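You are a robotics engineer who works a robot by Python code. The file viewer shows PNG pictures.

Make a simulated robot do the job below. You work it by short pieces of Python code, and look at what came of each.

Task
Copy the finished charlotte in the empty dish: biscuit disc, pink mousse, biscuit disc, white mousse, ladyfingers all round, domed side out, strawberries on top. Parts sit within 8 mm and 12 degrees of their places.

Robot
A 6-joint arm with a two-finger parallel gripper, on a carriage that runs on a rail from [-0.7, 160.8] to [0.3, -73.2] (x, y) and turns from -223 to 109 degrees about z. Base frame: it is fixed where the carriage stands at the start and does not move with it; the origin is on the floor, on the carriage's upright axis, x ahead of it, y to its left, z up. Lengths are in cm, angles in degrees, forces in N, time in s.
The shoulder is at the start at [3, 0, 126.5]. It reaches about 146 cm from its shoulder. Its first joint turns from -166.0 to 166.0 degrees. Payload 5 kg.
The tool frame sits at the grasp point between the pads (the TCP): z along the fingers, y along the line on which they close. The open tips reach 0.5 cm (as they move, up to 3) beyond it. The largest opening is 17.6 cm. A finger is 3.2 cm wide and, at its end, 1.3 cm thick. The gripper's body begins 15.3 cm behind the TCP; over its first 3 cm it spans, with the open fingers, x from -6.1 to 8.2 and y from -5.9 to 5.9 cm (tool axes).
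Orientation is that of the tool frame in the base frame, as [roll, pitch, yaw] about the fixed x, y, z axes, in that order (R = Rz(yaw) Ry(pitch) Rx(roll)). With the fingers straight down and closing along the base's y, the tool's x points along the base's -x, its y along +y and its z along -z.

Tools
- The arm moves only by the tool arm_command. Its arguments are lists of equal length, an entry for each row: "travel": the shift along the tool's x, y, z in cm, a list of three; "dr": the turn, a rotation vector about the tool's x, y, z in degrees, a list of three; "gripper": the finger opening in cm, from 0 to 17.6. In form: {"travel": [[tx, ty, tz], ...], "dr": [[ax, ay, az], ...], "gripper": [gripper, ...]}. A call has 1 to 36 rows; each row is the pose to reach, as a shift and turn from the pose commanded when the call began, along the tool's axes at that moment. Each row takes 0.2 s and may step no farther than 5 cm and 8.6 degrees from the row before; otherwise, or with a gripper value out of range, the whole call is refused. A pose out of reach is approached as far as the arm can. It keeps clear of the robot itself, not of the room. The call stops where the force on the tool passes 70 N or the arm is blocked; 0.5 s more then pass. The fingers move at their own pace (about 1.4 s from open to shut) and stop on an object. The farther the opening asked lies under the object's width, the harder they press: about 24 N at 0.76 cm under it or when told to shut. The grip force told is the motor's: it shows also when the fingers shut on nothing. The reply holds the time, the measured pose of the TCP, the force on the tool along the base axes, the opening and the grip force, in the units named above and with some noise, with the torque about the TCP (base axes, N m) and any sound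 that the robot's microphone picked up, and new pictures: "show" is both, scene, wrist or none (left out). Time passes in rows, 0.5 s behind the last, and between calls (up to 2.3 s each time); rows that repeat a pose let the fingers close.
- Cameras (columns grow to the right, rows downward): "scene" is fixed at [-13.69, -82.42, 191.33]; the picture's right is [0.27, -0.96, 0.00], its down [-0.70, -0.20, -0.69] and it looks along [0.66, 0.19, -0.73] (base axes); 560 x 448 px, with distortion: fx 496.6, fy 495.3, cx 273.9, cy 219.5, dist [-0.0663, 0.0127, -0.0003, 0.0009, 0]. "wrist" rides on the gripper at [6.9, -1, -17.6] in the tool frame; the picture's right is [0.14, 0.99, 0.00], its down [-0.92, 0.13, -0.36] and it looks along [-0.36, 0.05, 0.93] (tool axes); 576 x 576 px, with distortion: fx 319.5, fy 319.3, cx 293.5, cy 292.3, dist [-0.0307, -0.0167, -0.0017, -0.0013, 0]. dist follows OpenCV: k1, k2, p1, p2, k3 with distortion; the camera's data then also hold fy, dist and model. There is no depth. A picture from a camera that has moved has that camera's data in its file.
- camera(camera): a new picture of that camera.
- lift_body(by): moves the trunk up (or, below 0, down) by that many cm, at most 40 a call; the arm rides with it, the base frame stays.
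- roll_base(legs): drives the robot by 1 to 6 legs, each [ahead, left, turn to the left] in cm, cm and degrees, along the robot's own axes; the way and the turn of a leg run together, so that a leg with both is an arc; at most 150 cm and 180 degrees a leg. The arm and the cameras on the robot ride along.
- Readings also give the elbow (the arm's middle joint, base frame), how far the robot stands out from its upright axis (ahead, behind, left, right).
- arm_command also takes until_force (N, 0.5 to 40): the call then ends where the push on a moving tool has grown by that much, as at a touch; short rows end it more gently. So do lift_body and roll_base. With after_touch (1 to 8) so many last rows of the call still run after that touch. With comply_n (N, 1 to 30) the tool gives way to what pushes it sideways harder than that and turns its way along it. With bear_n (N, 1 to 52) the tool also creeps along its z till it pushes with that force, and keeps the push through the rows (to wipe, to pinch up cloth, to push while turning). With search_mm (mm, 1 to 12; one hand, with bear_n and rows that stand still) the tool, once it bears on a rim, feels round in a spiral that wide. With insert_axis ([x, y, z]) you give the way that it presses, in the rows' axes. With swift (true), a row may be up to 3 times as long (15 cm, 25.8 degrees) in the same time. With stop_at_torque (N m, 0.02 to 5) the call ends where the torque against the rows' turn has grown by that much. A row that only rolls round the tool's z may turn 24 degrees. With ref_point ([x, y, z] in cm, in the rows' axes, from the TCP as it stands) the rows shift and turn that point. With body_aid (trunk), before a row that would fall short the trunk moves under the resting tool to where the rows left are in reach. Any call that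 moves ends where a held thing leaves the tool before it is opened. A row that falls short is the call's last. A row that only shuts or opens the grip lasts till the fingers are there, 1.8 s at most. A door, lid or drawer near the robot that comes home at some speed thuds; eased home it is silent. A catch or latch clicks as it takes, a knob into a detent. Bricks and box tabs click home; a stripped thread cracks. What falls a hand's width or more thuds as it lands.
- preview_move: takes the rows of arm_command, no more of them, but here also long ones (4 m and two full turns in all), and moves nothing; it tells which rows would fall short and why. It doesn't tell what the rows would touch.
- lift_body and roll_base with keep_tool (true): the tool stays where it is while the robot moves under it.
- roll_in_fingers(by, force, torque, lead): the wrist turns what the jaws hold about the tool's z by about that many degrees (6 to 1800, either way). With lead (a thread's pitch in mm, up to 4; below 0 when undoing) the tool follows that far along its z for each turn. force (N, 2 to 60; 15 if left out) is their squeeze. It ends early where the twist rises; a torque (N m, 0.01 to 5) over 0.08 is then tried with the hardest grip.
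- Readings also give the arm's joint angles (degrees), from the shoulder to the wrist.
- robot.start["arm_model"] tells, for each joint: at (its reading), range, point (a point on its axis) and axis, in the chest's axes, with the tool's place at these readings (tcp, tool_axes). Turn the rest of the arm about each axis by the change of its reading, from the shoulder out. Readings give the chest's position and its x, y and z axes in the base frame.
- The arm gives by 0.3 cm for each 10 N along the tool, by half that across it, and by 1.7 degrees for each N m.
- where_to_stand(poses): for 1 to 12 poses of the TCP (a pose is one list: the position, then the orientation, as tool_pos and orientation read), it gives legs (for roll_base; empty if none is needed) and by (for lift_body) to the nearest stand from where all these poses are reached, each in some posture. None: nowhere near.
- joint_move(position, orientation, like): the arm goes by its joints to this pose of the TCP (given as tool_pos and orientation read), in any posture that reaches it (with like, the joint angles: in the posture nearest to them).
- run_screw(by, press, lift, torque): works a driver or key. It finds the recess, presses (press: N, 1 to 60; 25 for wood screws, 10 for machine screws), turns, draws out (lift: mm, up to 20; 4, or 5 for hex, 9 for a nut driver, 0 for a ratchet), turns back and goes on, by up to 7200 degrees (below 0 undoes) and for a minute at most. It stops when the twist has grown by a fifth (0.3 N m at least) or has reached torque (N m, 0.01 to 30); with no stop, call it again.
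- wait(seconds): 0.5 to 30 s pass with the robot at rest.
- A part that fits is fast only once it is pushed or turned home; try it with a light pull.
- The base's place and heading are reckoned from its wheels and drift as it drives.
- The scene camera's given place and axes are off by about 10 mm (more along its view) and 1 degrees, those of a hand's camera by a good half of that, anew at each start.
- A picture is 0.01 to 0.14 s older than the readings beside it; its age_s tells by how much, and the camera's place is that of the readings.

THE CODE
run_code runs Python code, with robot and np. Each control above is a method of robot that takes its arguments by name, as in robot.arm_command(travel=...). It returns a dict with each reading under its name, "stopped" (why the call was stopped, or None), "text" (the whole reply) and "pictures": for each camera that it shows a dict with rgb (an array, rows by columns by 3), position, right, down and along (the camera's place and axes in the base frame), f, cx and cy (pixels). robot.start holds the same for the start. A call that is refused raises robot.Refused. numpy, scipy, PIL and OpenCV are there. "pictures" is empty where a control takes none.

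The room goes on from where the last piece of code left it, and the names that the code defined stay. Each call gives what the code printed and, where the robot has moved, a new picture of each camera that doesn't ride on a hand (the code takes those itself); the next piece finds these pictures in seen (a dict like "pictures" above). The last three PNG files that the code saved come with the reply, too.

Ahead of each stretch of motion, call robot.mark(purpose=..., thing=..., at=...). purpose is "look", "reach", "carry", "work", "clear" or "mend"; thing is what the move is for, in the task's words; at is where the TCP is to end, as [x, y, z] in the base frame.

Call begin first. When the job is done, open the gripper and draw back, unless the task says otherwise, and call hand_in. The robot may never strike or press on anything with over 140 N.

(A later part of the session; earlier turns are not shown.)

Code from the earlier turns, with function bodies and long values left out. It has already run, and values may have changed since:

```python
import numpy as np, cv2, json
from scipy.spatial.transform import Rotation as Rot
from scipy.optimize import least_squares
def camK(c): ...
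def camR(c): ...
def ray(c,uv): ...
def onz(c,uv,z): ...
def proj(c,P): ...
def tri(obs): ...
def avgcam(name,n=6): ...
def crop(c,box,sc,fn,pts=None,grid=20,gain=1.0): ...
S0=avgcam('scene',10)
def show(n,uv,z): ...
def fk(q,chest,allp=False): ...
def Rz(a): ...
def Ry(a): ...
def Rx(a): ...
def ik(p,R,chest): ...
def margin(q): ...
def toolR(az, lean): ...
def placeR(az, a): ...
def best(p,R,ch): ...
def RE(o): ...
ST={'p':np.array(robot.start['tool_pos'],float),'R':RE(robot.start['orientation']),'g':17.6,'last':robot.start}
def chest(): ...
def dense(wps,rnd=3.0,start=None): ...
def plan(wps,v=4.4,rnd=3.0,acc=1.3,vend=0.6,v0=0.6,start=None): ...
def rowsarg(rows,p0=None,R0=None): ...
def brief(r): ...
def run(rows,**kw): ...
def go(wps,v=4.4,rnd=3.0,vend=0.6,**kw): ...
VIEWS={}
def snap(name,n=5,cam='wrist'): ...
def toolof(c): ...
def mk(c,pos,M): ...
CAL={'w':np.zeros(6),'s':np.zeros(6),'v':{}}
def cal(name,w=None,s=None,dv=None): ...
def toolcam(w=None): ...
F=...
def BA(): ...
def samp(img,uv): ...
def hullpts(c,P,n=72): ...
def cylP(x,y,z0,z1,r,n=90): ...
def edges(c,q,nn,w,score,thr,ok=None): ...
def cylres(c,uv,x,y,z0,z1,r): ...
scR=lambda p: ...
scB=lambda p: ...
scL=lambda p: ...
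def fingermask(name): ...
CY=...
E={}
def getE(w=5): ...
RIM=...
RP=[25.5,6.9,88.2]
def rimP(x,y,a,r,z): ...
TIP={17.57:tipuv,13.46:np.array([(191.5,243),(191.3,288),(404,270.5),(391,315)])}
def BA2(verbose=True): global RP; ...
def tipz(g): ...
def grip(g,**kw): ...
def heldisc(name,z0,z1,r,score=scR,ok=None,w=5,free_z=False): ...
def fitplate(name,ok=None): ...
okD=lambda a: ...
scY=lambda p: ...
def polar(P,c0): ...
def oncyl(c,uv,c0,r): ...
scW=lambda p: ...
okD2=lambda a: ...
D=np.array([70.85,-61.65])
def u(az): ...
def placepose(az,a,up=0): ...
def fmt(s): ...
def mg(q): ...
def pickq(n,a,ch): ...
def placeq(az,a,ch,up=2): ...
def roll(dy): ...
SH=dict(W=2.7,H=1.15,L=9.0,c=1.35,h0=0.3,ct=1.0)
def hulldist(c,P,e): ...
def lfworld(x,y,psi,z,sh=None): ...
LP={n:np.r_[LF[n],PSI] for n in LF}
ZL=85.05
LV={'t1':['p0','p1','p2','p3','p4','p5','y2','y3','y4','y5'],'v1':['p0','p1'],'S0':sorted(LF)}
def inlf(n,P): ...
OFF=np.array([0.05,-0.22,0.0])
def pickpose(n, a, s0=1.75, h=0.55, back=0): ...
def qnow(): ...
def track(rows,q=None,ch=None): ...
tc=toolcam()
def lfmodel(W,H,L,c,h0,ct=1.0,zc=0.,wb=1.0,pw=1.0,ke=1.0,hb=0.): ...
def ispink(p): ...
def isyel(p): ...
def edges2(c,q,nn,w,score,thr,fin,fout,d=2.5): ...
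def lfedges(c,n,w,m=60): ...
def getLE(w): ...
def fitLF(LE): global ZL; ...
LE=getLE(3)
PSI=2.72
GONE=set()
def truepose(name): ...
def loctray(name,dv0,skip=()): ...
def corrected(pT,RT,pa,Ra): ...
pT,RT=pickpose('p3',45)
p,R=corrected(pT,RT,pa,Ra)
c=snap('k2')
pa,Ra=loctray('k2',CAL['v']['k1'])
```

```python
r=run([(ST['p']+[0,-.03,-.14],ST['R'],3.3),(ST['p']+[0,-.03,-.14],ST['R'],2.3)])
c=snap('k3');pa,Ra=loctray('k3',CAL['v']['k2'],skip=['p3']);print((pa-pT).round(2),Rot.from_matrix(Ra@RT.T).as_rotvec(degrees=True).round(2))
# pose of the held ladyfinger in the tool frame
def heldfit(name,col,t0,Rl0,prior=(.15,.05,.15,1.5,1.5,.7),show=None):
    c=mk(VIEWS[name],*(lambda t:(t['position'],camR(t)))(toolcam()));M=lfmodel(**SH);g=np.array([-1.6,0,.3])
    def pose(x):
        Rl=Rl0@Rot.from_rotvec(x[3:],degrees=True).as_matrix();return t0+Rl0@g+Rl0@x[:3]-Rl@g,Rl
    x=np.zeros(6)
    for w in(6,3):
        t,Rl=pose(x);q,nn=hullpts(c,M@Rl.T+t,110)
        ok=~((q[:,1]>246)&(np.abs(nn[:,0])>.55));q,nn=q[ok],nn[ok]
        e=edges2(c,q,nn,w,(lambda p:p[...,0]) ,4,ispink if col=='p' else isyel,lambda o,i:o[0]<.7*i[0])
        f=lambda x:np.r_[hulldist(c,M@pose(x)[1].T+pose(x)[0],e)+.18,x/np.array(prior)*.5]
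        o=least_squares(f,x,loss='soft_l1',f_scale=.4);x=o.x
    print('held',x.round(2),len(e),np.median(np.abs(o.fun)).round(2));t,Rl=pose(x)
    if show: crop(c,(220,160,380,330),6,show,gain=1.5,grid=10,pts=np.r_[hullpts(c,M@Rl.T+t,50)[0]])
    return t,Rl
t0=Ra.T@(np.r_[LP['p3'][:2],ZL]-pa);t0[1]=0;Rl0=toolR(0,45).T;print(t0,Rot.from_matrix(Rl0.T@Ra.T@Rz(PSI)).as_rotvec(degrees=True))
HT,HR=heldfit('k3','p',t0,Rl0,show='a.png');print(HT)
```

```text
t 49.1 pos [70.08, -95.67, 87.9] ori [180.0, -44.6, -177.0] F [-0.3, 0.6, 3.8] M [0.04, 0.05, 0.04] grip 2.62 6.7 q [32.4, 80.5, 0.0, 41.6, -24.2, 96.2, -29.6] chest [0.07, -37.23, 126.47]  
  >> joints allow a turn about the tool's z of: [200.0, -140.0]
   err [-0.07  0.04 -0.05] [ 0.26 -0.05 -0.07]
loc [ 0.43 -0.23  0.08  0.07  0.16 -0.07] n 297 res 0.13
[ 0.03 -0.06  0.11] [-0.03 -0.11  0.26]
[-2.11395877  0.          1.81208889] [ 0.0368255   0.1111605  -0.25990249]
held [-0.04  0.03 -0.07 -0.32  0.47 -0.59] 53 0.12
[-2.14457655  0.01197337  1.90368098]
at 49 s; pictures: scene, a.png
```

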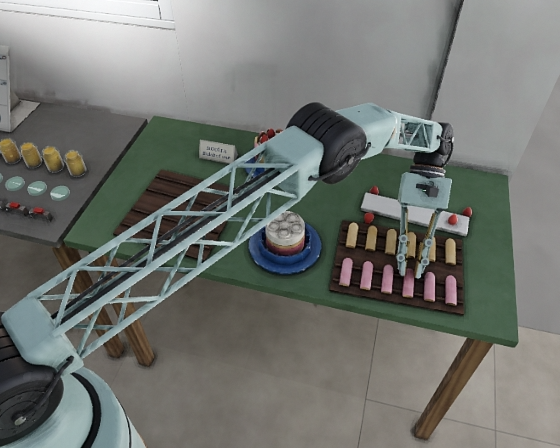

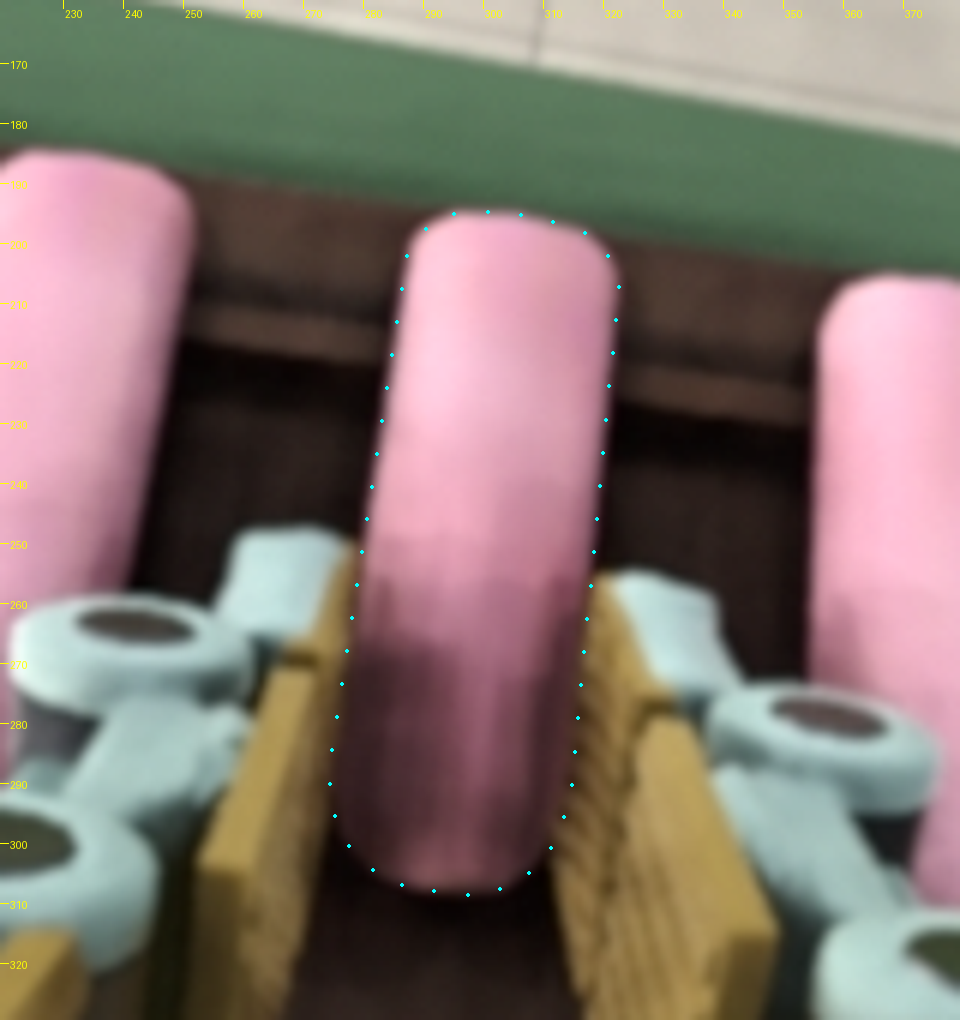

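```python
ZF=84.8  # dish floor
RS=5.42  # radius of a ladyfinger's flat side
def lfslot(az,up=0.,dr=0.,tilt=0.):
    # pose of the ladyfinger's frame (origin: round tip on the flat side); tilt leans the top outward about the foot
    Rl=np.c_[[0,0,1.],np.cross(u(az),[0,0,1.]),u(az)];Rl=Rot.from_rotvec(np.cross([0,0,1.],u(az))*np.radians(tilt)).as_matrix()@Rl
    foot=np.r_[D,ZF+up]+(RS+dr)*u(az);return foot+Rl[:,0]*9.0,Rl
def toolfor(az,t,Rh,**k):
    o,Rl=lfslot(az,**k);R=Rl@Rh.T;return o-R@t,R
def box(x,y,z,n=3): return np.array(np.meshgrid(np.linspace(*x,n),np.linspace(*y,n),np.linspace(*z,n))).reshape(3,-1).T
def handpts(g):
    tz=tipz(g)+.05;P=[]
    for s in(1,-1):
        P+=[box((-1.6,1.6),(s*g/2,s*(g/2+1.3)),(tz-3,tz)),box((-1.9,1.9),(s*g/2,s*(g/2+2.8)),(tz-10,tz-3))]
    P+=[box((-6.1,8.2),(-6.5,6.5),(-26,-15.3),5),box((6,11),(-4,4),(-24,-16.5)),box((-6,6),(-6,6),(-40,-26))]
    return np.concatenate(P)
CAKE=dict(r=6.7,z=94.0)
def clear(P):
    def cyl(c,r,z):
        a=np.linalg.norm(P[:,:2]-c,axis=1)-r;b=P[:,2]-z;return np.where((a>0)&(b>0),np.hypot(a,b),np.maximum(a,b)).min()
    def bx(x,y,z):
        d=np.c_[np.maximum(x[0]-P[:,0],P[:,0]-x[1]),np.maximum(y[0]-P[:,1],P[:,1]-y[1]),P[:,2]-z];return np.where((d>0).any(1),np.linalg.norm(np.maximum(d,0),axis=1),d.max(1)).min()
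    return dict(cake=cyl(D,CAKE['r'],CAKE['z']),dish=min(cyl(D,7.4,87.6),cyl(D,10.1,85)),model=cyl(CY['mplate'][:2],7.3,96),table=bx((53,120),(-125,5),84.3),tray=bx((59,86),(-111,-75),86.3),straw=bx((85,103),(-113,-80),88.6),sign=bx((99,106),(-37,-24),90),wall=119-P[:,0].max())
def check(rows,held=None,skip=(0,0),q=None,ch=None):
    Q=track(rows,q,ch);out={}
    for i,(p,R,g) in enumerate(rows):
        if i<skip[0] or i>=len(rows)-skip[1]: continue
        P=handpts(g)
        if held is not None: P=np.r_[P,lfmodel(**SH)[::3]@held[1].T+held[0]]
        for k,v in clear(P@R.T+p).items():
            if k not in out or v<out[k][0]: out[k]=(round(float(v),1),i)
    dq=np.abs(np.diff(Q,axis=0)).max(0)
    print('rows',len(rows),'margin',np.round(min(margin(x) for x in Q),1),'dqmax',dq.round(),'end',Q[-1].round(),{k:v for k,v in out.items() if v[0]<6})
    return Q
def branch(p,R,br,ch=None):
    s=ik(p,R,chest() if ch is None else ch);return s[0] if br=='A' else s[1]
def jpath(q0,q1,p0,p1,g0,g1,bump=0,n=14,side=None,ch=None):
    ch=chest() if ch is None else ch;W=[];e0=p0-fk(q0,ch)[0];e1=p1-fk(q1,ch)[0]
    for s in np.linspace(0,1,n+1)[1:]:
        # straight TCP path with a rise; orientation from interpolated wrist joints
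        q=q0+(q1-q0)*s;p=p0+(p1-p0)*s+np.array([0,0,bump])*np.sin(np.pi*s)+(0 if side is None else np.array(side)*np.sin(np.pi*s))
        def f(x): return fk(np.r_[x,q[3:]],ch)[0]+e0*(1-s)+e1*s-p
        x=least_squares(f,q[:3]).x;W.append((p,fk(np.r_[x,q[3:]],ch)[1],g0+(g1-g0)*s))
    return W
def carryrows(az,br,t,Rh,off,bump=3,up=3.7,side=None,tilt=0,pre=(8.5,2.0),lift=5):
    p0=ST['p']+[0,0,lift];R0=ST['R'];g=ST['g']
    p1,R1=toolfor(az,t,Rh,up=pre[0],dr=pre[1],tilt=tilt);p2,R2=toolfor(az,t,Rh,up=up,dr=0.1,tilt=tilt);p1=p1-off;p2=p2-off
    W=[(p0,R0,g)]+jpath(branch(p0,R0,'A'),branch(p1,R1,br),p0,p1,g,g,bump,side=side)
    W[-1]=(p1,R1,g);W.append((p2,R2,g))
    return plan(W,rnd=2.5,vend=.3)
rows=carryrows(9.45,'A',HT,HR,np.array([.35,-.2,.05]));Q=check(rows,(HT,HR),skip=(3,4))
print(robot.preview_move(**rowsarg(rows))['text']);print(np.array([r[0] for r in rows]).round(1)[::2].tolist())
```

```text
rows 28 margin 8.2 dqmax [1. 2. 2. 0. 2. 8.] end [ 11.  68.  62. -14.  94. 164.] {'cake': (-0.6, 21), 'dish': (5.6, 23), 'tray': (4.5, 3), 'wall': (5.1, 23)}
every row is in reach
[[70.1, -95.7, 89.2], [70.5, -94.5, 93.6], [71.4, -91.4, 95.1], [72.3, -88.3, 96.6], [73.2, -85.2, 98.0], [74.1, -82.1, 99.2], [75.0, -79.0, 100.1], [75.9, -75.9, 100.9], [76.8, -72.9, 101.5], [77.7, -69.8, 101.8], [78.6, -66.7, 102.0], [79.5, -63.7, 102.1], [80.4, -60.6, 102.1], [79.1, -60.0, 98.1]]
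at 49 s; pictures: scene
```

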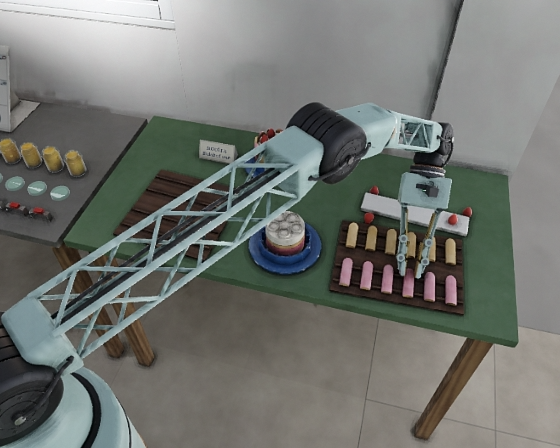

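```python
print(onz(cal('W0'),[(30,391),(100,399),(180,408),(207,413),(212,418),(300,427),(450,439)],0).round(1))
print(onz(cal('S0'),[(153,116),(300,140),(420,158),(460,167),(508,175)],83.9).round(1))
def mincl(rows,held,skip):
    m=99
    for p,R,g in rows[skip[0]:len(rows)-skip[1]]:
        P=handpts(g)
        if held is not None: P=np.r_[P,lfmodel(**SH)[::3]@held[1].T+held[0]]
        c=clear(P@R.T+p);m=min(m,c['cake'],c['model'],c['dish'],c['tray'],c['straw'])
    return m
for bump,pre in[(3,(11,2.5)),(4,(11,2.5)),(3,(10,3.5)),(5,(10,3))]:
    rows=carryrows(9.45,'A',HT,HR,np.array([.35,-.2,.05]),bump=bump,pre=pre);print(bump,pre);Q=check(rows,(HT,HR),skip=(3,5))
```

```text
[[ 122.4 -192.3    0. ]
 [ 120.8 -153.7    0. ]
 [ 119.8 -111.2    0. ]
 [ 121.   -96.9    0. ]
 [ 124.   -94.1    0. ]
 [ 123.2  -47.     0. ]
 [ 121.    36.4    0. ]]
[[ 116.7   -0.2   83.9]
 [ 117.4  -54.9   83.9]
 [ 119.1  -95.5   83.9]
 [ 118.2 -108.5   83.9]
 [ 118.6 -123.8   83.9]]
3 (11, 2.5)
rows 29 margin 8.2 dqmax [1. 2. 2. 0. 3. 8.] end [ 11.  68.  62. -14.  94. 164.] {'cake': (1.3, 20), 'tray': (4.6, 3), 'wall': (4.7, 23)}
4 (11, 2.5)
rows 29 margin 8.2 dqmax [1. 2. 2. 0. 3. 8.] end [ 11.  68.  62. -14.  94. 164.] {'cake': (1.7, 22), 'tray': (4.9, 3), 'wall': (4.8, 23)}
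3 (10, 3.5)
rows 29 margin 8.2 dqmax [1. 2. 4. 0. 4. 8.] end [ 11.  68.  62. -14.  94. 164.] {'cake': (0.6, 21), 'tray': (4.6, 3), 'wall': (3.8, 23)}
5 (10, 3)
rows 29 margin 8.2 dqmax [1. 2. 3. 0. 4. 8.] end [ 11.  68.  62. -14.  94. 164.] {'cake': (1.2, 23), 'tray': (5.0, 3), 'wall': (4.4, 23)}
at 49 s; pictures: none, as the robot has not moved
```

```python
def carryrows(az,br,t,Rh,off,bump=4,up=3.9,dr=.5,side=None,tilt=0,pre=(11.5,2.5),lift=5):
    p0=ST['p']+[0,0,lift];R0=ST['R'];g=ST['g']
    p1,R1=toolfor(az,t,Rh,up=pre[0],dr=pre[1],tilt=tilt);p2,R2=toolfor(az,t,Rh,up=up,dr=dr,tilt=tilt);p1=p1-off;p2=p2-off
    W=[(p0,R0,g)]+jpath(branch(p0,R0,'A'),branch(p1,R1,br),p0,p1,g,g,bump,side=side)
    W[-1]=(p1,R1,g);W.append((p2,R2,g))
    return plan(W,rnd=2.5,vend=.3)
AZ=9.45;GONE.add('p3')
rows=carryrows(AZ,'A',HT,HR,np.array([.3,-.2,.05]));Q=check(rows,(HT,HR),skip=(3,5))
robot.mark(purpose='carry',thing='pink ladyfinger',at=toolfor(AZ,HT,HR,up=.7)[0].tolist())
r=run(rows)
c=snap('h1');CAL['v']['h1']=np.array([.3,-.2,.05,0,0,0]);c=cal('h1')
crop(c,(130,110,470,400),4,'a.png',gain=1.5,grid=10,pts=proj(c,np.r_[rimP(*D,*RP),cylP(*CY['plate'],n=36),cylP(*D,92.4,92.45,5.2,n=36)]))
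S=snap('S',6,'scene');crop(S,(240,160,340,285),8,'b.png',gain=1.3)
```

```text
rows 29 margin 8.3 dqmax [1. 2. 2. 0. 3. 8.] end [ 11.  68.  61. -14.  95. 164.] {'cake': (2.2, 23), 'tray': (4.9, 3), 'wall': (4.7, 23)}
t 55.6 pos [79.08, -60.06, 97.45] ori [-178.6, 45.8, 10.7] F [0.4, 0.1, 0.4] M [0.04, 0.01, 0.0] grip 2.62 6.6 q [10.9, 68.0, 0.0, 60.8, -14.0, 95.0, 163.4] chest [0.1, -37.24, 126.47]  
  >> joints allow a turn about the tool's z of: [0.0, -330.0]
   err [-0.13 -0.08 -0.01] [ 0.32  0.39 -0.07]
at 56 s; pictures: scene, a.png, b.png
```

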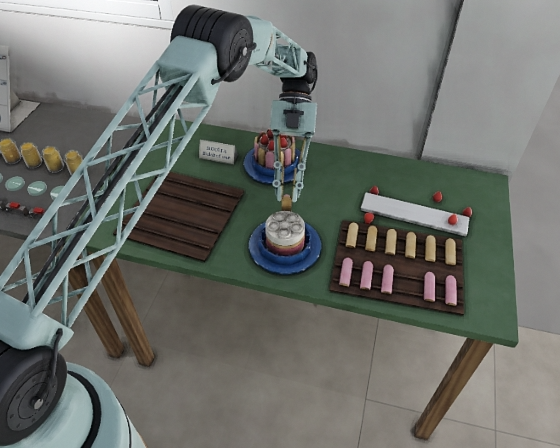

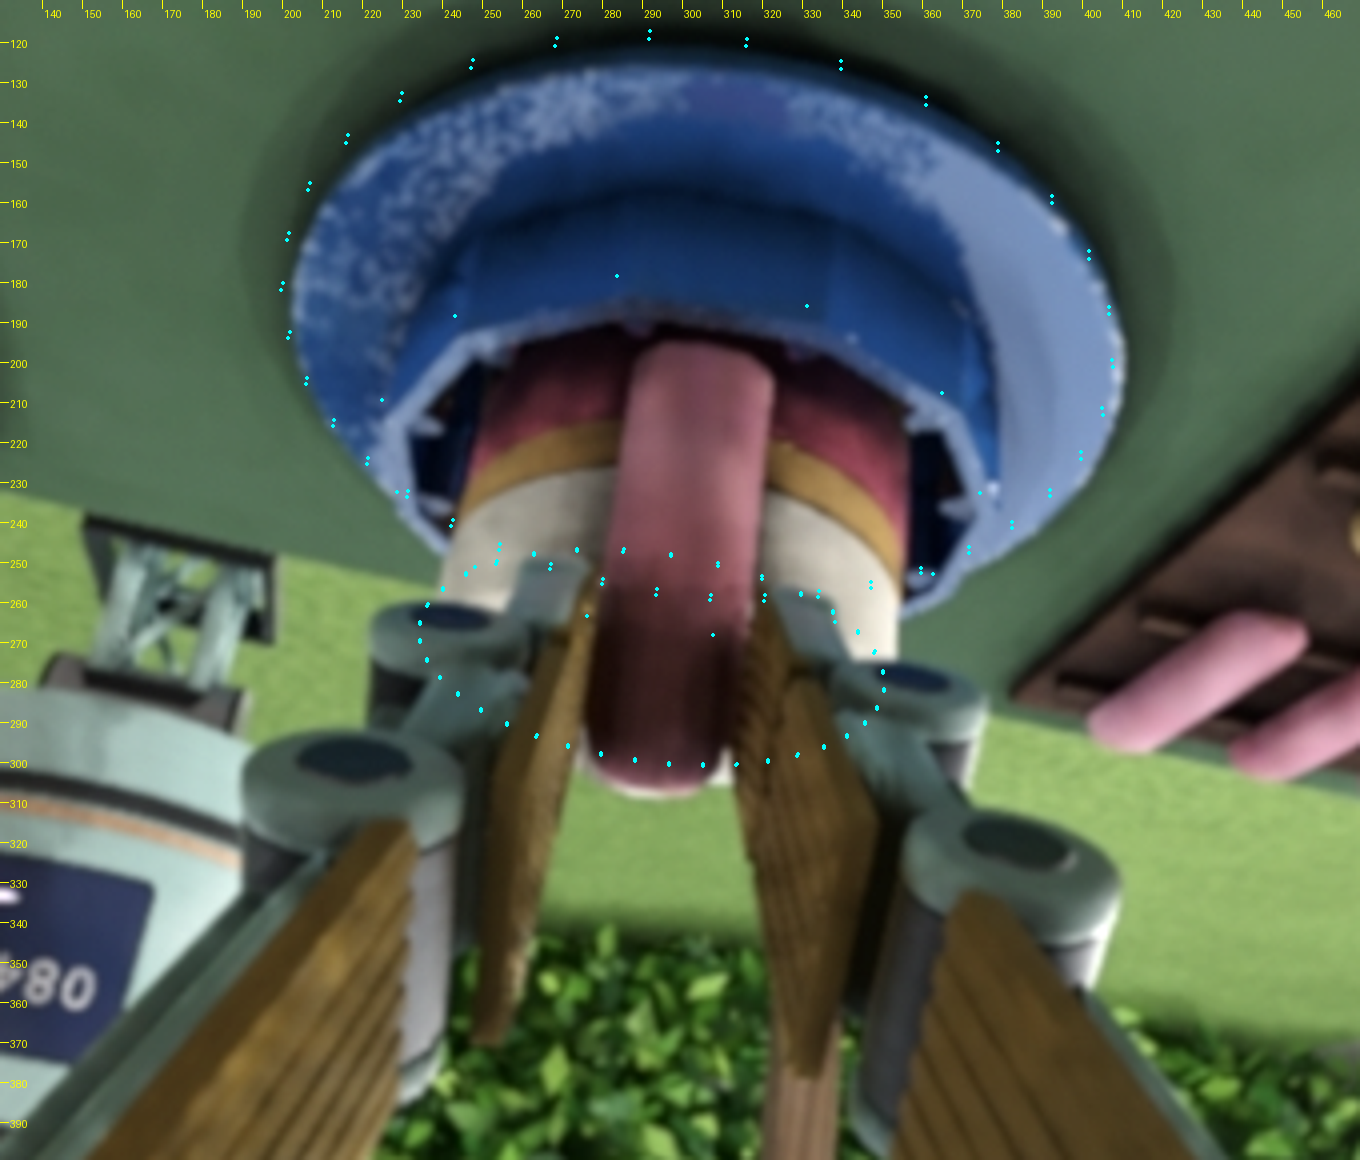

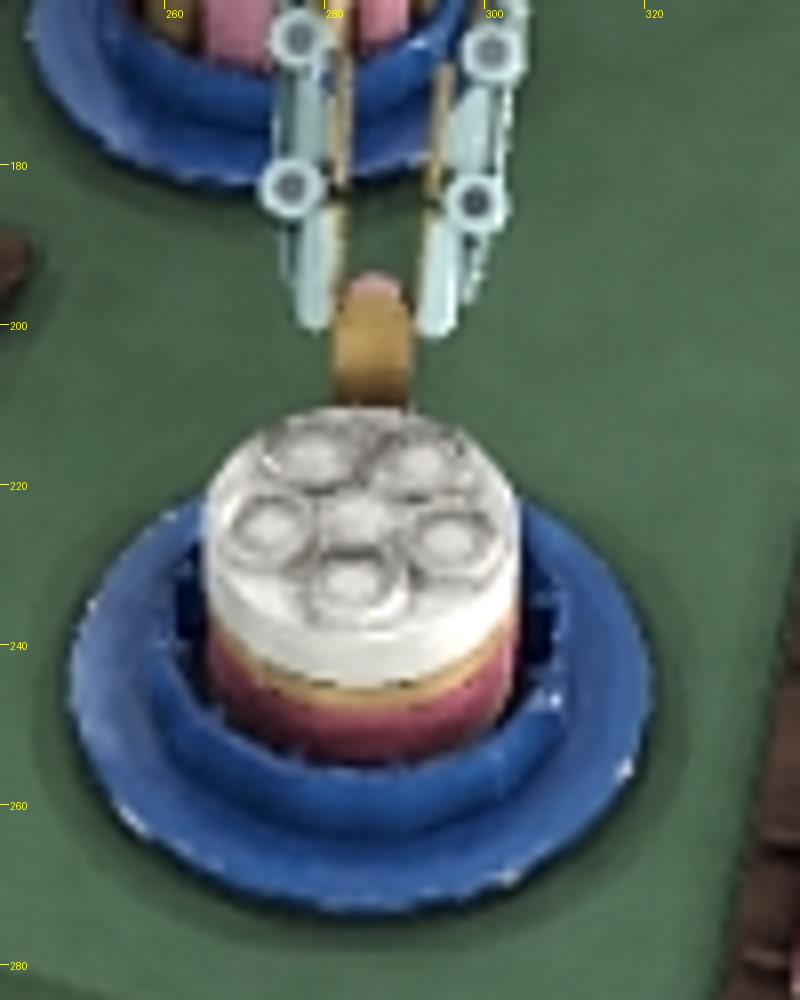

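```python
def circres(c,uv,x,y,z,r):
    # pixel distance from a circle's image
    P=onz(c,uv,z);d=P[:,:2]-[x,y];d/=np.linalg.norm(d,axis=1)[:,None]
    A=np.c_[np.array([x,y])+r*d,np.full(len(d),z)];T=np.c_[-d[:,1],d[:,0],np.zeros(len(d))]
    a=proj(c,A);t=proj(c,A+.01*T)-a;t/=np.linalg.norm(t,axis=1)[:,None];n=np.c_[t[:,1],-t[:,0]];n*=np.sign(((proj(c,A+.01*np.c_[d,np.zeros(len(d))])-a)*n).sum(1))[:,None]
    return ((uv-a)*n).sum(1)
isblue=lambda p:(p[2]>p[1]*1.15)&(p[2]>p[0]*1.3)
isgreen=lambda p:(p[1]>p[2]*1.05)&(p[1]>p[0]*1.2)
PL=np.array([70.85,-61.66,84.62,10.04])
def plateedges(c,w,m=140):
    q,nn=hullpts(c,cylP(PL[0],PL[1],PL[2],PL[2],PL[3]),m)
    e=[]
    for a,b in zip(q,nn):
        x=edges(c,a[None],b[None],w,lambda p:p[...,2]-.35*p[...,1],4)
        if len(x):
            i,o,i2=samp(c['rgb'],np.array([x[0]-2.5*b,x[0]+7*b,x[0]-6*b]))
            if isblue(i) and isgreen(o) and isblue(i2): e.append(x[0])
    return np.array(e).reshape(-1,2)
def locdish(name,dv0,sp=.4,sr=.1,ws=(12,5,3)):
    dv=np.array(dv0,float)
    for w in ws:
        e=plateedges(cal(name,dv=dv),w)
        o=least_squares(lambda x:np.r_[circres(cal(name,dv=x),e,*PL),(x[:3]-dv0[:3])/sp*.3,(x[3:]-dv0[3:])/sr*.3],dv,loss='soft_l1',f_scale=.4);dv=o.x
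    CAL['v'][name]=dv;print('dish',name,dv.round(2),len(e),np.median(np.abs(o.fun)).round(2));return e
PE={}
for v in('v1','v2','v4','v6','v7','v8','v11','v14','v16'): PE[v]=locdish(v,np.zeros(6),ws=(4,3))
PE['h1']=locdish('h1',np.array([.7,-.2,-.3,0,0,0]));PE['t1']=locdish('t1',CAL['v']['t1'],sp=.1,ws=(4,3))
crop(cal('h1'),(170,100,440,320),5,'a.png',gain=1.7,grid=10,pts=np.r_[PE['h1'],proj(cal('h1'),np.r_[rimP(*D,*RP),cylP(*D,88.7,89.85,5.2,n=36)])])
```

```text
dish v1 [-0.02  0.02 -0.1   0.04 -0.02 -0.  ] 140 0.12
dish v2 [ 0.02 -0.03 -0.04  0.18 -0.04  0.  ] 103 0.12
dish v4 [-0.01 -0.06 -0.03  0.01 -0.06  0.  ] 114 0.11
dish v6 [ 0.06 -0.05  0.07 -0.02 -0.02 -0.  ] 116 0.11
dish v7 [ 0.01 -0.01 -0.13 -0.14 -0.07  0.  ] 52 0.21
dish v8 [ 0.   -0.   -0.09 -0.   -0.02 -0.  ] 114 0.11
dish v11 [-0.01 -0.05 -0.08  0.03 -0.06 -0.  ] 115 0.09
dish v14 [ 0.03 -0.11 -0.01  0.03 -0.01  0.  ] 86 0.11
dish v16 [ 0.02  0.   -0.11  0.   -0.02  0.  ] 136 0.11
dish h1 [ 0.46  0.2  -0.39 -0.28  0.06 -0.  ] 83 0.26
dish t1 [ 0.09  0.12 -0.03 -0.05  0.11  0.02] 55 0.24
at 56 s; pictures: a.png
```

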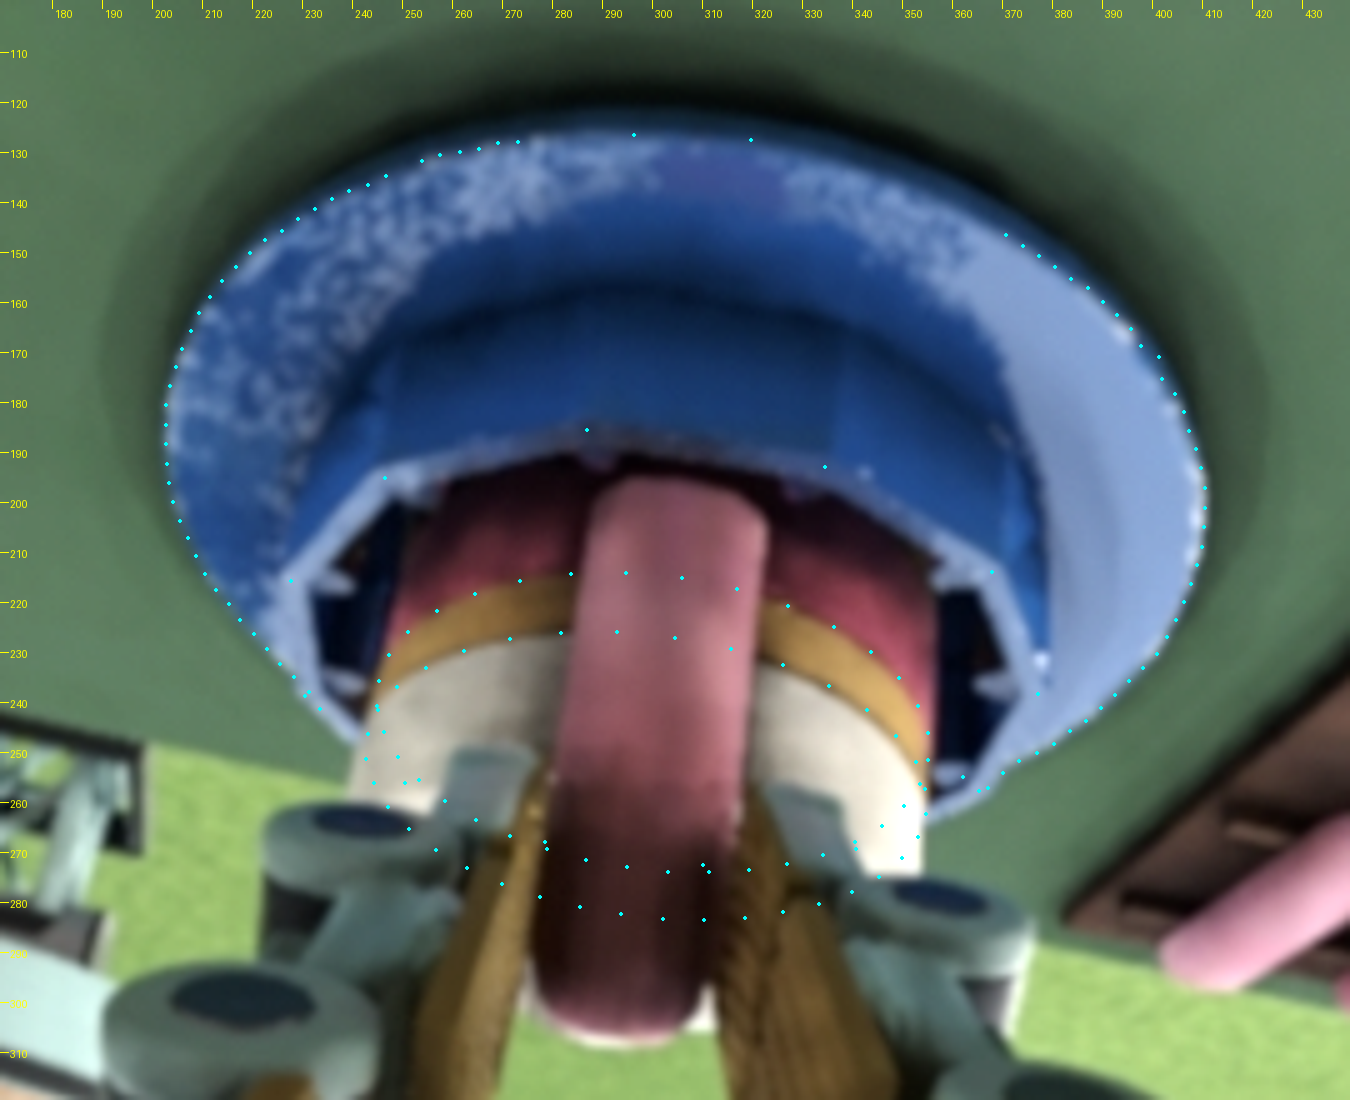

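```python
import time
RIM['v6']=[(223,188.5),(280,163),(341.5,172),(387,212),(353.5,351),(309,366),(260,360.5),(217,335)]
RIM['h1']=[(245.5,194),(228.5,215.5),(368,213)]
for v in('k2',):
    c=cal(v)
    for n in LP:
        e=lfedges(c,n,3)
        if len(e)>3: LE[n,v]=e
E2={k:e for k,e in E.items() if k[0] not in('plate','mplate') and len(e)}
for n,v,sc in(('pink','v7',scR),('b2','v10',scR),('white','v13',scL)):
    c=cal(v);q,nn=hullpts(c,cylP(*CY[n]));E2[n,v]=edges(c,q,nn,4,sc,5)
PE['S0']=E['plate','S0']
STA={'t1','k1','k2','h1'}
wv=sorted((set(PE)|{k[1] for k in LE}|{k[1] for k in E2}|{'W0'})-{'S0'});cn=['b1','b2','pink','white'];names=list(F);keys=['W','H','L','c','h0','ke','zc']
def intr(c,k):
    c=dict(c);c['f']*=1+k[0];c['fy']*=1+k[0];c['cx']+=k[1];c['cy']+=k[2];c['dist']=np.array(c['dist'])+[k[3],0,0,0,0];return c
def standdv(v,b):
    p,_=toolof(VIEWS[v]);d=p-[0,-37,0];return np.r_[b[0]-np.radians(b[2])*d[1],b[1]+np.radians(b[2])*d[0],0,0,0,b[2]]
def rowLP(g): return {'%s%d'%(k,i):np.r_[(np.r_[g[:2],0]+g[3]*i*u(g[2]-90)+(g[4]*u(g[2]) if k=='y' else 0))[:2],g[2]] for k in'py' for i in range(6)}
def GBA(kp):
    X0=np.array([tri([(cal(v),uv) for v,uv in F[n].items()])[0] for n in names])
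    parts=[CAL['w'],CAL['s'],np.zeros(4),[0,0,0],PL,RP,np.array([CY[n] for n in cn]).ravel(),[SH[k] for k in keys],[*LP['p0'][:2],2.72,5.43,13.13,ZL],np.zeros(6*len(wv)),X0.ravel()]
    sz=np.cumsum([len(p) for p in parts])[:-1]
    def res(x):
        w,s,k,b,pl,rp,cy,sh,g,dv,X=np.split(x,sz);dv=dv.reshape(-1,6);cy=dict(zip(cn,cy.reshape(-1,5)));shp=dict(SH);shp.update(zip(keys,sh))
        C={v:intr(cal(v,w,s,d+(standdv(v,b) if v in STA else 0)),k) for v,d in zip(wv,dv)};C['S0']=cal('S0',w,s)
        r=[w[:3]/.5,w[3:]/.6,s[:3]/1.,s[3:]/1.,k/np.array(kp),b/[.3,.5,.2],dv[:,:3].ravel()/.05,dv[:,3:].ravel()/.04]
        for n,P in zip(names,X.reshape(-1,3)):
            for v,uv in F[n].items(): r.append((proj(C[v],P)[0]-uv))
        for v,e in PE.items(): r.append(circres(C[v],e[::2],*pl))
        for (n,v),e in E2.items(): r.append(cylres(C[v],e[::2],*cy[n]))
        for v,uv in RIM.items():
            q=proj(C[v],rimP(*pl[:2],*rp));uv=np.array(uv);i=np.argmin(np.linalg.norm(uv[:,None]-q[None],axis=2),1);r.append(((q[i]-uv)/.8).ravel())
        lp=rowLP(g);M=lfmodel(**shp)
        for (n,v),e in LE.items():
            if v=='S0' and n[1] in'1234': continue
            r.append(hulldist(C[v],M@Rz(g[2]).T+[*lp[n][:2],g[5]],e[::2])+.18)
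        r.append([(cy[k][2]-cy['b1'][2])/.1 for k in('b2','pink','white')]);r.append((sh[4:]-[.33,.86,.49])/.1)
        return np.concatenate(r)
    t=time.time();o=least_squares(res,np.concatenate(parts),loss='soft_l1',max_nfev=7)
    w,s,k,b,pl,rp,cy,sh,g,dv,X=np.split(o.x,sz)
    print('cost',o.cost,time.time()-t,'\nw',w.round(2),'s',s.round(2),'k',k.round(4),'b',b.round(2),'\npl',pl.round(2),rp.round(2),cy.reshape(-1,5).round(2).tolist(),sh.round(2),g.round(2))
    for v,d in zip(wv,dv.reshape(-1,6)):print(v,d.round(2),end=' ')
    return np.split(o.x,sz)
G1=GBA([1e-5,1e-3,1e-3,1e-5])
```

```text
cost 1021.752675340846 32.95098614692688 
w [-0.43  0.19  0.11  0.65  0.18  0.3 ] s [-0.95  0.17 -0.15 -0.36  0.98 -0.24] k [ 0.     -0.0001  0.      0.    ] b [ 0.04 -0.02  0.01] 
pl [ 70.84 -61.66  84.63  10.04] [24.47  7.13 87.51] [[66.03, -38.5, 85.12, 86.09, 5.23], [66.93, -17.42, 85.09, 86.18, 5.17], [79.59, -40.37, 85.16, 87.7, 5.23], [81.17, -23.1, 85.12, 87.56, 5.23]] [2.74 1.02 9.02 1.56 0.35 0.86 0.49] [ 69.94 -79.57   2.71   5.44  13.12  85.21]
W0 [-0.  0.  0.  0.  0.  0.] h1 [ 0.01  0.   -0.01  0.   -0.   -0.  ] k1 [ 0.02 -0.01 -0.02 -0.   -0.   -0.  ] k2 [ 0.02 -0.01 -0.01 -0.   -0.   -0.  ] t1 [-0.   -0.01 -0.   -0.    0.    0.  ] v1 [-0.01  0.01 -0.01  0.01  0.   -0.  ] v10 [-0.01  0.   -0.    0.    0.   -0.  ] v11 [-0. -0. -0. -0.  0.  0.] v13 [-0.01  0.   -0.    0.    0.   -0.  ] v14 [ 0.   -0.01  0.   -0.   -0.    0.  ] v16 [ 0.  0. -0.  0. -0. -0.] v2 [-0.    0.01 -0.    0.01  0.    0.  ] v3 [-0.  0.  0.  0.  0.  0.] v4 [-0. -0. -0. -0.  0.  0.] v6 [ 0.01 -0.01  0.   -0.   -0.    0.  ] v7 [-0. -0. -0.  0.  0. -0.] v8 [-0.  0. -0.  0.  0. -0.]
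at 56 s; pictures: none, as the robot has not moved
```

```python
class O: pass
def gn(res,x,n=5,loss=None,max_nfev=None,fs=1.0):
    x=np.array(x,float)
    for it in range(n):
        r=res(x);J=np.stack([(res(x+1e-4*np.eye(len(x))[i])-r)/1e-4 for i in range(len(x))],1);dx=np.zeros(len(x))
        for j in range(8):
            w=1/np.sqrt(1+((r+J@dx)/fs)**2);dx=-np.linalg.solve(J.T@(J*w[:,None])+1e-6*np.eye(len(x)),J.T@(w*r))
        x=x+dx
    o=O();o.x=x;o.fun=res(x);o.cost=(np.sqrt(1+o.fun**2)-1).sum();return o
_ls=least_squares
least_squares=lambda res,x,**k: gn(res,x,3)
G1=GBA([1e-5,1e-3,1e-3,1e-5]);print()
G2=GBA([.01,3,3,.01])
least_squares=_ls
```

```text
cost 89.23868403088713 34.428467988967896 
w [-0.23  0.08 -0.18  0.47  0.27  0.36] s [-0.82 -0.17 -0.33 -0.14  0.99 -0.24] k [ 0. -0.  0.  0.] b [-0.06  0.01  0.01] 
pl [ 70.61 -61.7   84.93  10.04] [24.48  7.14 87.78] [[65.8, -38.58, 85.5, 86.55, 5.2], [66.78, -17.52, 85.51, 86.6, 5.17], [79.38, -40.42, 85.48, 87.99, 5.23], [80.95, -23.25, 85.5, 88.0, 5.18]] [2.71 0.99 8.93 1.56 0.38 0.85 0.47] [ 69.67 -79.51   2.55   5.39  13.    85.58]
W0 [ 0.    0.01  0.01  0.   -0.01  0.01] h1 [-0.04 -0.   -0.03 -0.    0.   -0.  ] k1 [ 0.04  0.01  0.    0.02 -0.    0.  ] k2 [ 0.01 -0.    0.05  0.    0.03  0.01] t1 [-0.01 -0.   -0.02  0.01  0.01 -0.01] v1 [-0.   -0.01 -0.04 -0.01  0.01 -0.01] v10 [-0.02 -0.   -0.01 -0.    0.   -0.  ] v11 [-0.03 -0.01 -0.02 -0.    0.    0.  ] v13 [-0.01  0.01  0.   -0.    0.   -0.  ] v14 [ 0.02 -0.09  0.02 -0.01 -0.    0.  ] v16 [ 0.02 -0.01 -0.03 -0.   -0.    0.  ] v2 [ 0.01  0.06  0.02  0.   -0.02  0.01] v3 [ 0.    0.01  0.11  0.   -0.   -0.  ] v4 [-0.02 -0.01  0.02 -0.01 -0.   -0.  ] v6 [ 0.04 -0.02  0.11 -0.   -0.    0.  ] v7 [ 0.01  0.   -0.07  0.   -0.   -0.  ] v8 [-0.02  0.03 -0.03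  0.    0.   -0.  ] 
cost 88.38589807754744 32.69695591926575 
w [-0.22  0.08 -0.23  0.48  0.23  0.35] s [-0.8  -0.19 -0.41 -0.13  0.96 -0.21] k [ 0.0012 -0.2204  0.205   0.0013] b [-0.05  0.03  0.02] 
pl [ 70.62 -61.69  84.94  10.04] [24.5   7.14 87.79] [[65.81, -38.57, 85.51, 86.53, 5.21], [66.8, -17.5, 85.51, 86.56, 5.19], [79.38, -40.41, 85.49, 88.02, 5.22], [80.96, -23.23, 85.51, 87.99, 5.19]] [2.71 0.97 8.93 1.55 0.38 0.85 0.47] [ 69.69 -79.48   2.57   5.39  12.99  85.59]
W0 [ 0.    0.01  0.01  0.   -0.01  0.01] h1 [-0.03 -0.   -0.03 -0.    0.   -0.  ] k1 [ 0.03  0.01  0.    0.02 -0.    0.  ] k2 [ 0.   -0.    0.04  0.01  0.02  0.01] t1 [-0.01 -0.   -0.02  0.01  0.01 -0.02] v1 [-0.   -0.01 -0.02 -0.01  0.01 -0.01] v10 [-0.02 -0.   -0.01 -0.    0.   -0.  ] v11 [-0.02 -0.   -0.03 -0.    0.    0.  ] v13 [-0.02  0.01 -0.   -0.    0.   -0.  ] v14 [ 0.02 -0.08  0.02 -0.01 -0.    0.  ] v16 [ 0.02 -0.01 -0.03 -0.   -0.    0.  ] v2 [ 0.01  0.05  0.04 -0.   -0.02  0.01] v3 [ 0.    0.01  0.09  0.   -0.   -0.  ] v4 [-0.02 -0.01  0.01 -0.01 -0.   -0.  ] v6 [ 0.05 -0.01  0.1  -0.   -0.    0.  ] v7 [ 0.01 -0.   -0.07  0.   -0.   -0.  ] v8 [-0.01  0.03 -0.03  0.    0.   -0.  ]
at 56 s; pictures: none, as the robot has not moved
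```

```python
w,s,k,b,pl,rp,cy,sh,g,dv,X=G1
CAL['w'],CAL['s']=w,s;PL=pl.copy();RP=rp.copy();D=pl[:2].copy();SH.update(zip(keys,sh));LP=rowLP(g);ZL=g[5];PSI=g[2]
for n,q in zip(cn,cy.reshape(-1,5)):CY[n]=q
CY['plate']=np.r_[pl[:3],pl[2],pl[3]];CY['mplate'][:2]+=[-.25,-.05]
CAL['v']={v:d+(standdv(v,b) if v in STA else 0) for v,d in zip(wv,dv.reshape(-1,6))}
OFF=np.array([b[0],b[1],0]);ZF=85.1;CAKE['z']=94.3
TIP[3.99]=np.array([(268.8,249.3),(264.3,293),(329.3,257.3),(321.3,300.8)])
for g_,uv in TIP.items():
    o=least_squares(lambda x:(proj(toolcam(),np.array([(x[3],-g_/2,0),(-x[3],-g_/2,0),(x[3],g_/2,0),(-x[3],g_/2,0)])+x[:3])-uv).ravel(),[0,0,2,1.6]);print(g_,o.x.round(2),np.abs(o.fun).max().round(2))
pa,Ra=loctray('k3',np.r_[OFF,0,0,0],skip=['p3'])
t0=Ra.T@(np.r_[LP['p3'][:2],ZL]-pa);print(t0,Rot.from_matrix(Rl0.T@Ra.T@Rz(PSI)).as_rotvec(degrees=True))
Rl0=Ra.T@Rz(PSI)
HT3,HR3=heldfit('k3','p',t0,Rl0,prior=(.05,.1,.05,1,.3,.7))
HT,HR=heldfit('h1','p',HT3,HR3,prior=(.05,.05,.05,.5,1,.5),show='a.png')
def report(name,az,t,Rh):
    pa,Ra=truepose(name);Rl=Ra@Rh;o=pa+Ra@t;foot=o-9*Rl[:,0];B=np.c_[u(az),u(az+90),[0,0,1.]]
    f=(foot-np.r_[D,ZF])@B;tp=(o-np.r_[D,ZF])@B
    print('foot r,t,up',f.round(2),'top',tp.round(2),'twist',np.degrees(Rl[:,2]@u(az+90)).round(1));return f,tp
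e=locdish('h1',np.r_[OFF,0,0,0],sp=.1,sr=.05,ws=(4,3));report('h1',AZ,HT,HR)
for v,n in(('v6',0),('v9',1),('v12',2),('v15',3)):
    locdish(v,np.zeros(6),sp=.1,sr=.05,ws=(4,3));z0,z1=[(85.1,86.2),(86.2,88.8),(88.8,89.9),(90,92.6)][n];x=heldisc(v,z0,z1,5.2,free_z=True,score=[scR,scR,scY,scW][n],w=4);print((x[0][:2]-D).round(2),'top',(z1+x[0][2]).round(2),x[3].round(2))
```

```text
17.57 [ 0.21 -0.06  0.18  1.55] 0.29
13.46 [ 0.24 -0.08  1.69  1.55] 0.89
12.05 [ 0.22 -0.04  2.12  1.54] 1.16
3.99 [ 0.22 -0.07  2.63  1.55] 0.27
loc [-0.01  0.01  0.01  0.07  0.12 -0.08] n 293 res 0.12
[-1.83468717 -0.02143273  1.41841719] [ 0.0443406   0.14455336 -0.41417905]
held [-0.01 -0.03 -0.   -0.17  0.05 -0.25] 53 0.09
held [-0.04  0.   -0.03 -0.03 -0.19 -0.19] 35 0.22
dish h1 [-0.12  0.04 -0.09 -0.08  0.04 -0.  ] 83 0.25
foot r,t,up [6.13 0.28 3.48] top [ 6.23  0.27 12.48] twist 0.1
dish v6 [ 0.03 -0.02  0.13 -0.02 -0.02  0.  ] 116 0.13
[-0.04  0.02] top 86.18 0.15
dish v9 [-0.01  0.05  0.06 -0.01 -0.01 -0.  ] 117 0.12
[-0.11 -0.07] top 89.05 0.18
dish v12 [-0.08 -0.06 -0.   -0.03 -0.04  0.  ] 117 0.14
[0.01 0.03] top 90.24 0.25
dish v15 [-0.04 -0.04  0.02 -0.01 -0.02  0.  ] 88 0.11
[0.03 0.1 ] top 92.82 0.17
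at 56 s; pictures: a.png
```

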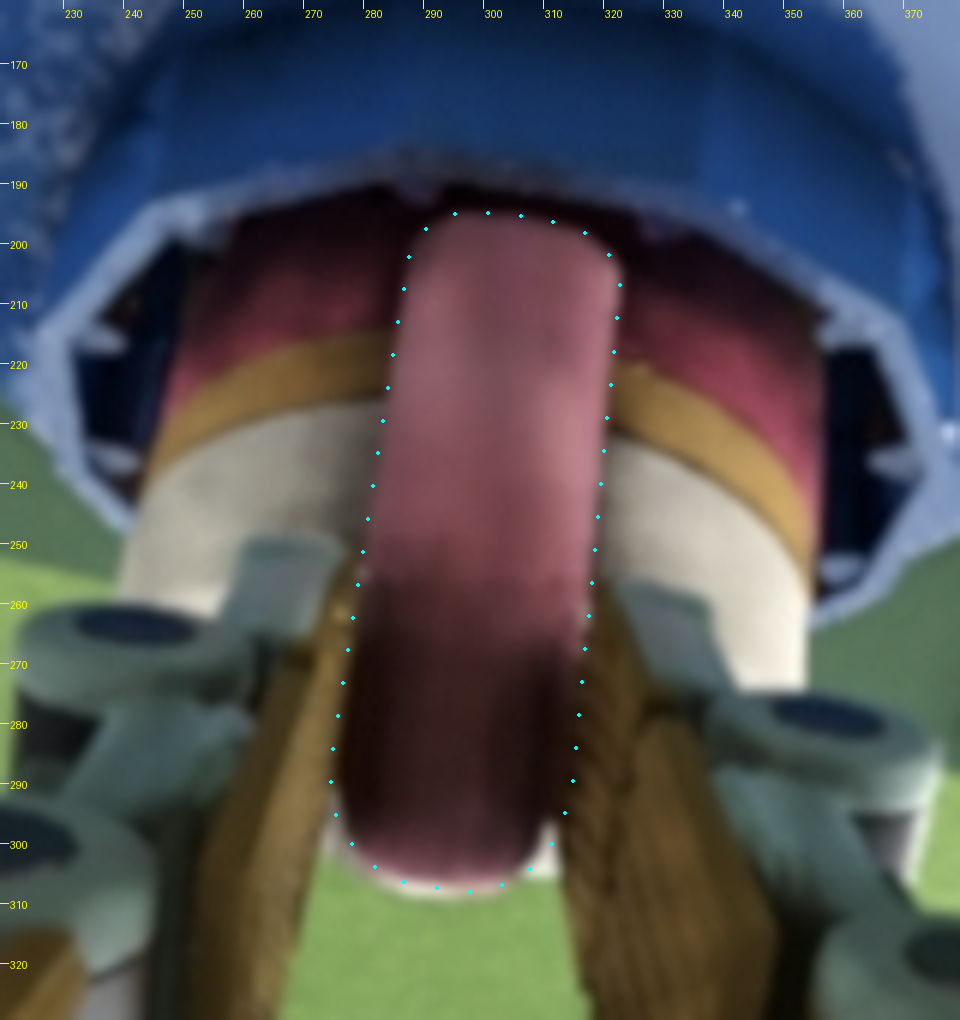

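```python
FO=np.array([.22,-.06,-.31]);TZ=2.95
def pickpose(n,a,s0=1.8,h=0.5,back=0):
    R=toolR(PSI,a);corner=np.r_[LP[n][:2],ZL-h]-(s0-h/np.tan(np.radians(a)))*u(PSI);return corner+1.55*R[:,0]-(TZ+back)*R[:,2]-R@FO,R
def insertrows(name,az,t,Rh,upend,up1=3.15,tilt=0,v=.6,dr=0):
    pa,Ra=truepose(name)
    W=[corrected(*toolfor(az,t,Rh,up=up,tilt=tilt,dr=dr),pa,Ra)+(ST['g'],) for up in(up1,upend)]
    return plan(W,v=v,rnd=.4,vend=.25,v0=.4)
rows=insertrows('h1',AZ,HT,HR,0.3);print(len(rows),[r[0].round(2).tolist() for r in rows])
r=run(rows,until_force=4)
c=snap('h2');locdish('h2',CAL['v']['h1'],sp=.1,sr=.05,ws=(5,3));report('h2',AZ,HT,HR)
c=cal('h2');crop(c,(190,130,420,340),5,'a.png',gain=1.7,grid=10,pts=proj(c,rimP(*D,*RP)))
```

```text
7 [[78.78, -60.21, 97.28], [78.46, -60.38, 96.93], [78.45, -60.39, 96.4], [78.45, -60.39, 95.86], [78.45, -60.39, 95.33], [78.45, -60.39, 94.79], [78.45, -60.39, 94.3]]
t 57.5 pos [78.38, -60.37, 94.07] ori [-179.1, 45.0, 10.2] F [0.2, 0.2, -0.7] M [0.01, 0.02, 0.0] grip 2.62 6.4 q [11.2, 69.0, 0.0, 62.5, -14.2, 91.7, 164.1] chest [0.1, -37.24, 126.47]  
  >> joints allow a turn about the tool's z of: [0.0, -330.0]
   err [-0.07  0.02 -0.23] [ 0.05  0.24 -0.08]
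dish h2 [ 0.08  0.08 -0.1  -0.06  0.05 -0.  ] 68 0.18
foot r,t,up [ 5.43 -0.03  0.28] top [5.46 0.03 9.28] twist 0.1
at 57 s; pictures: scene, a.png
```

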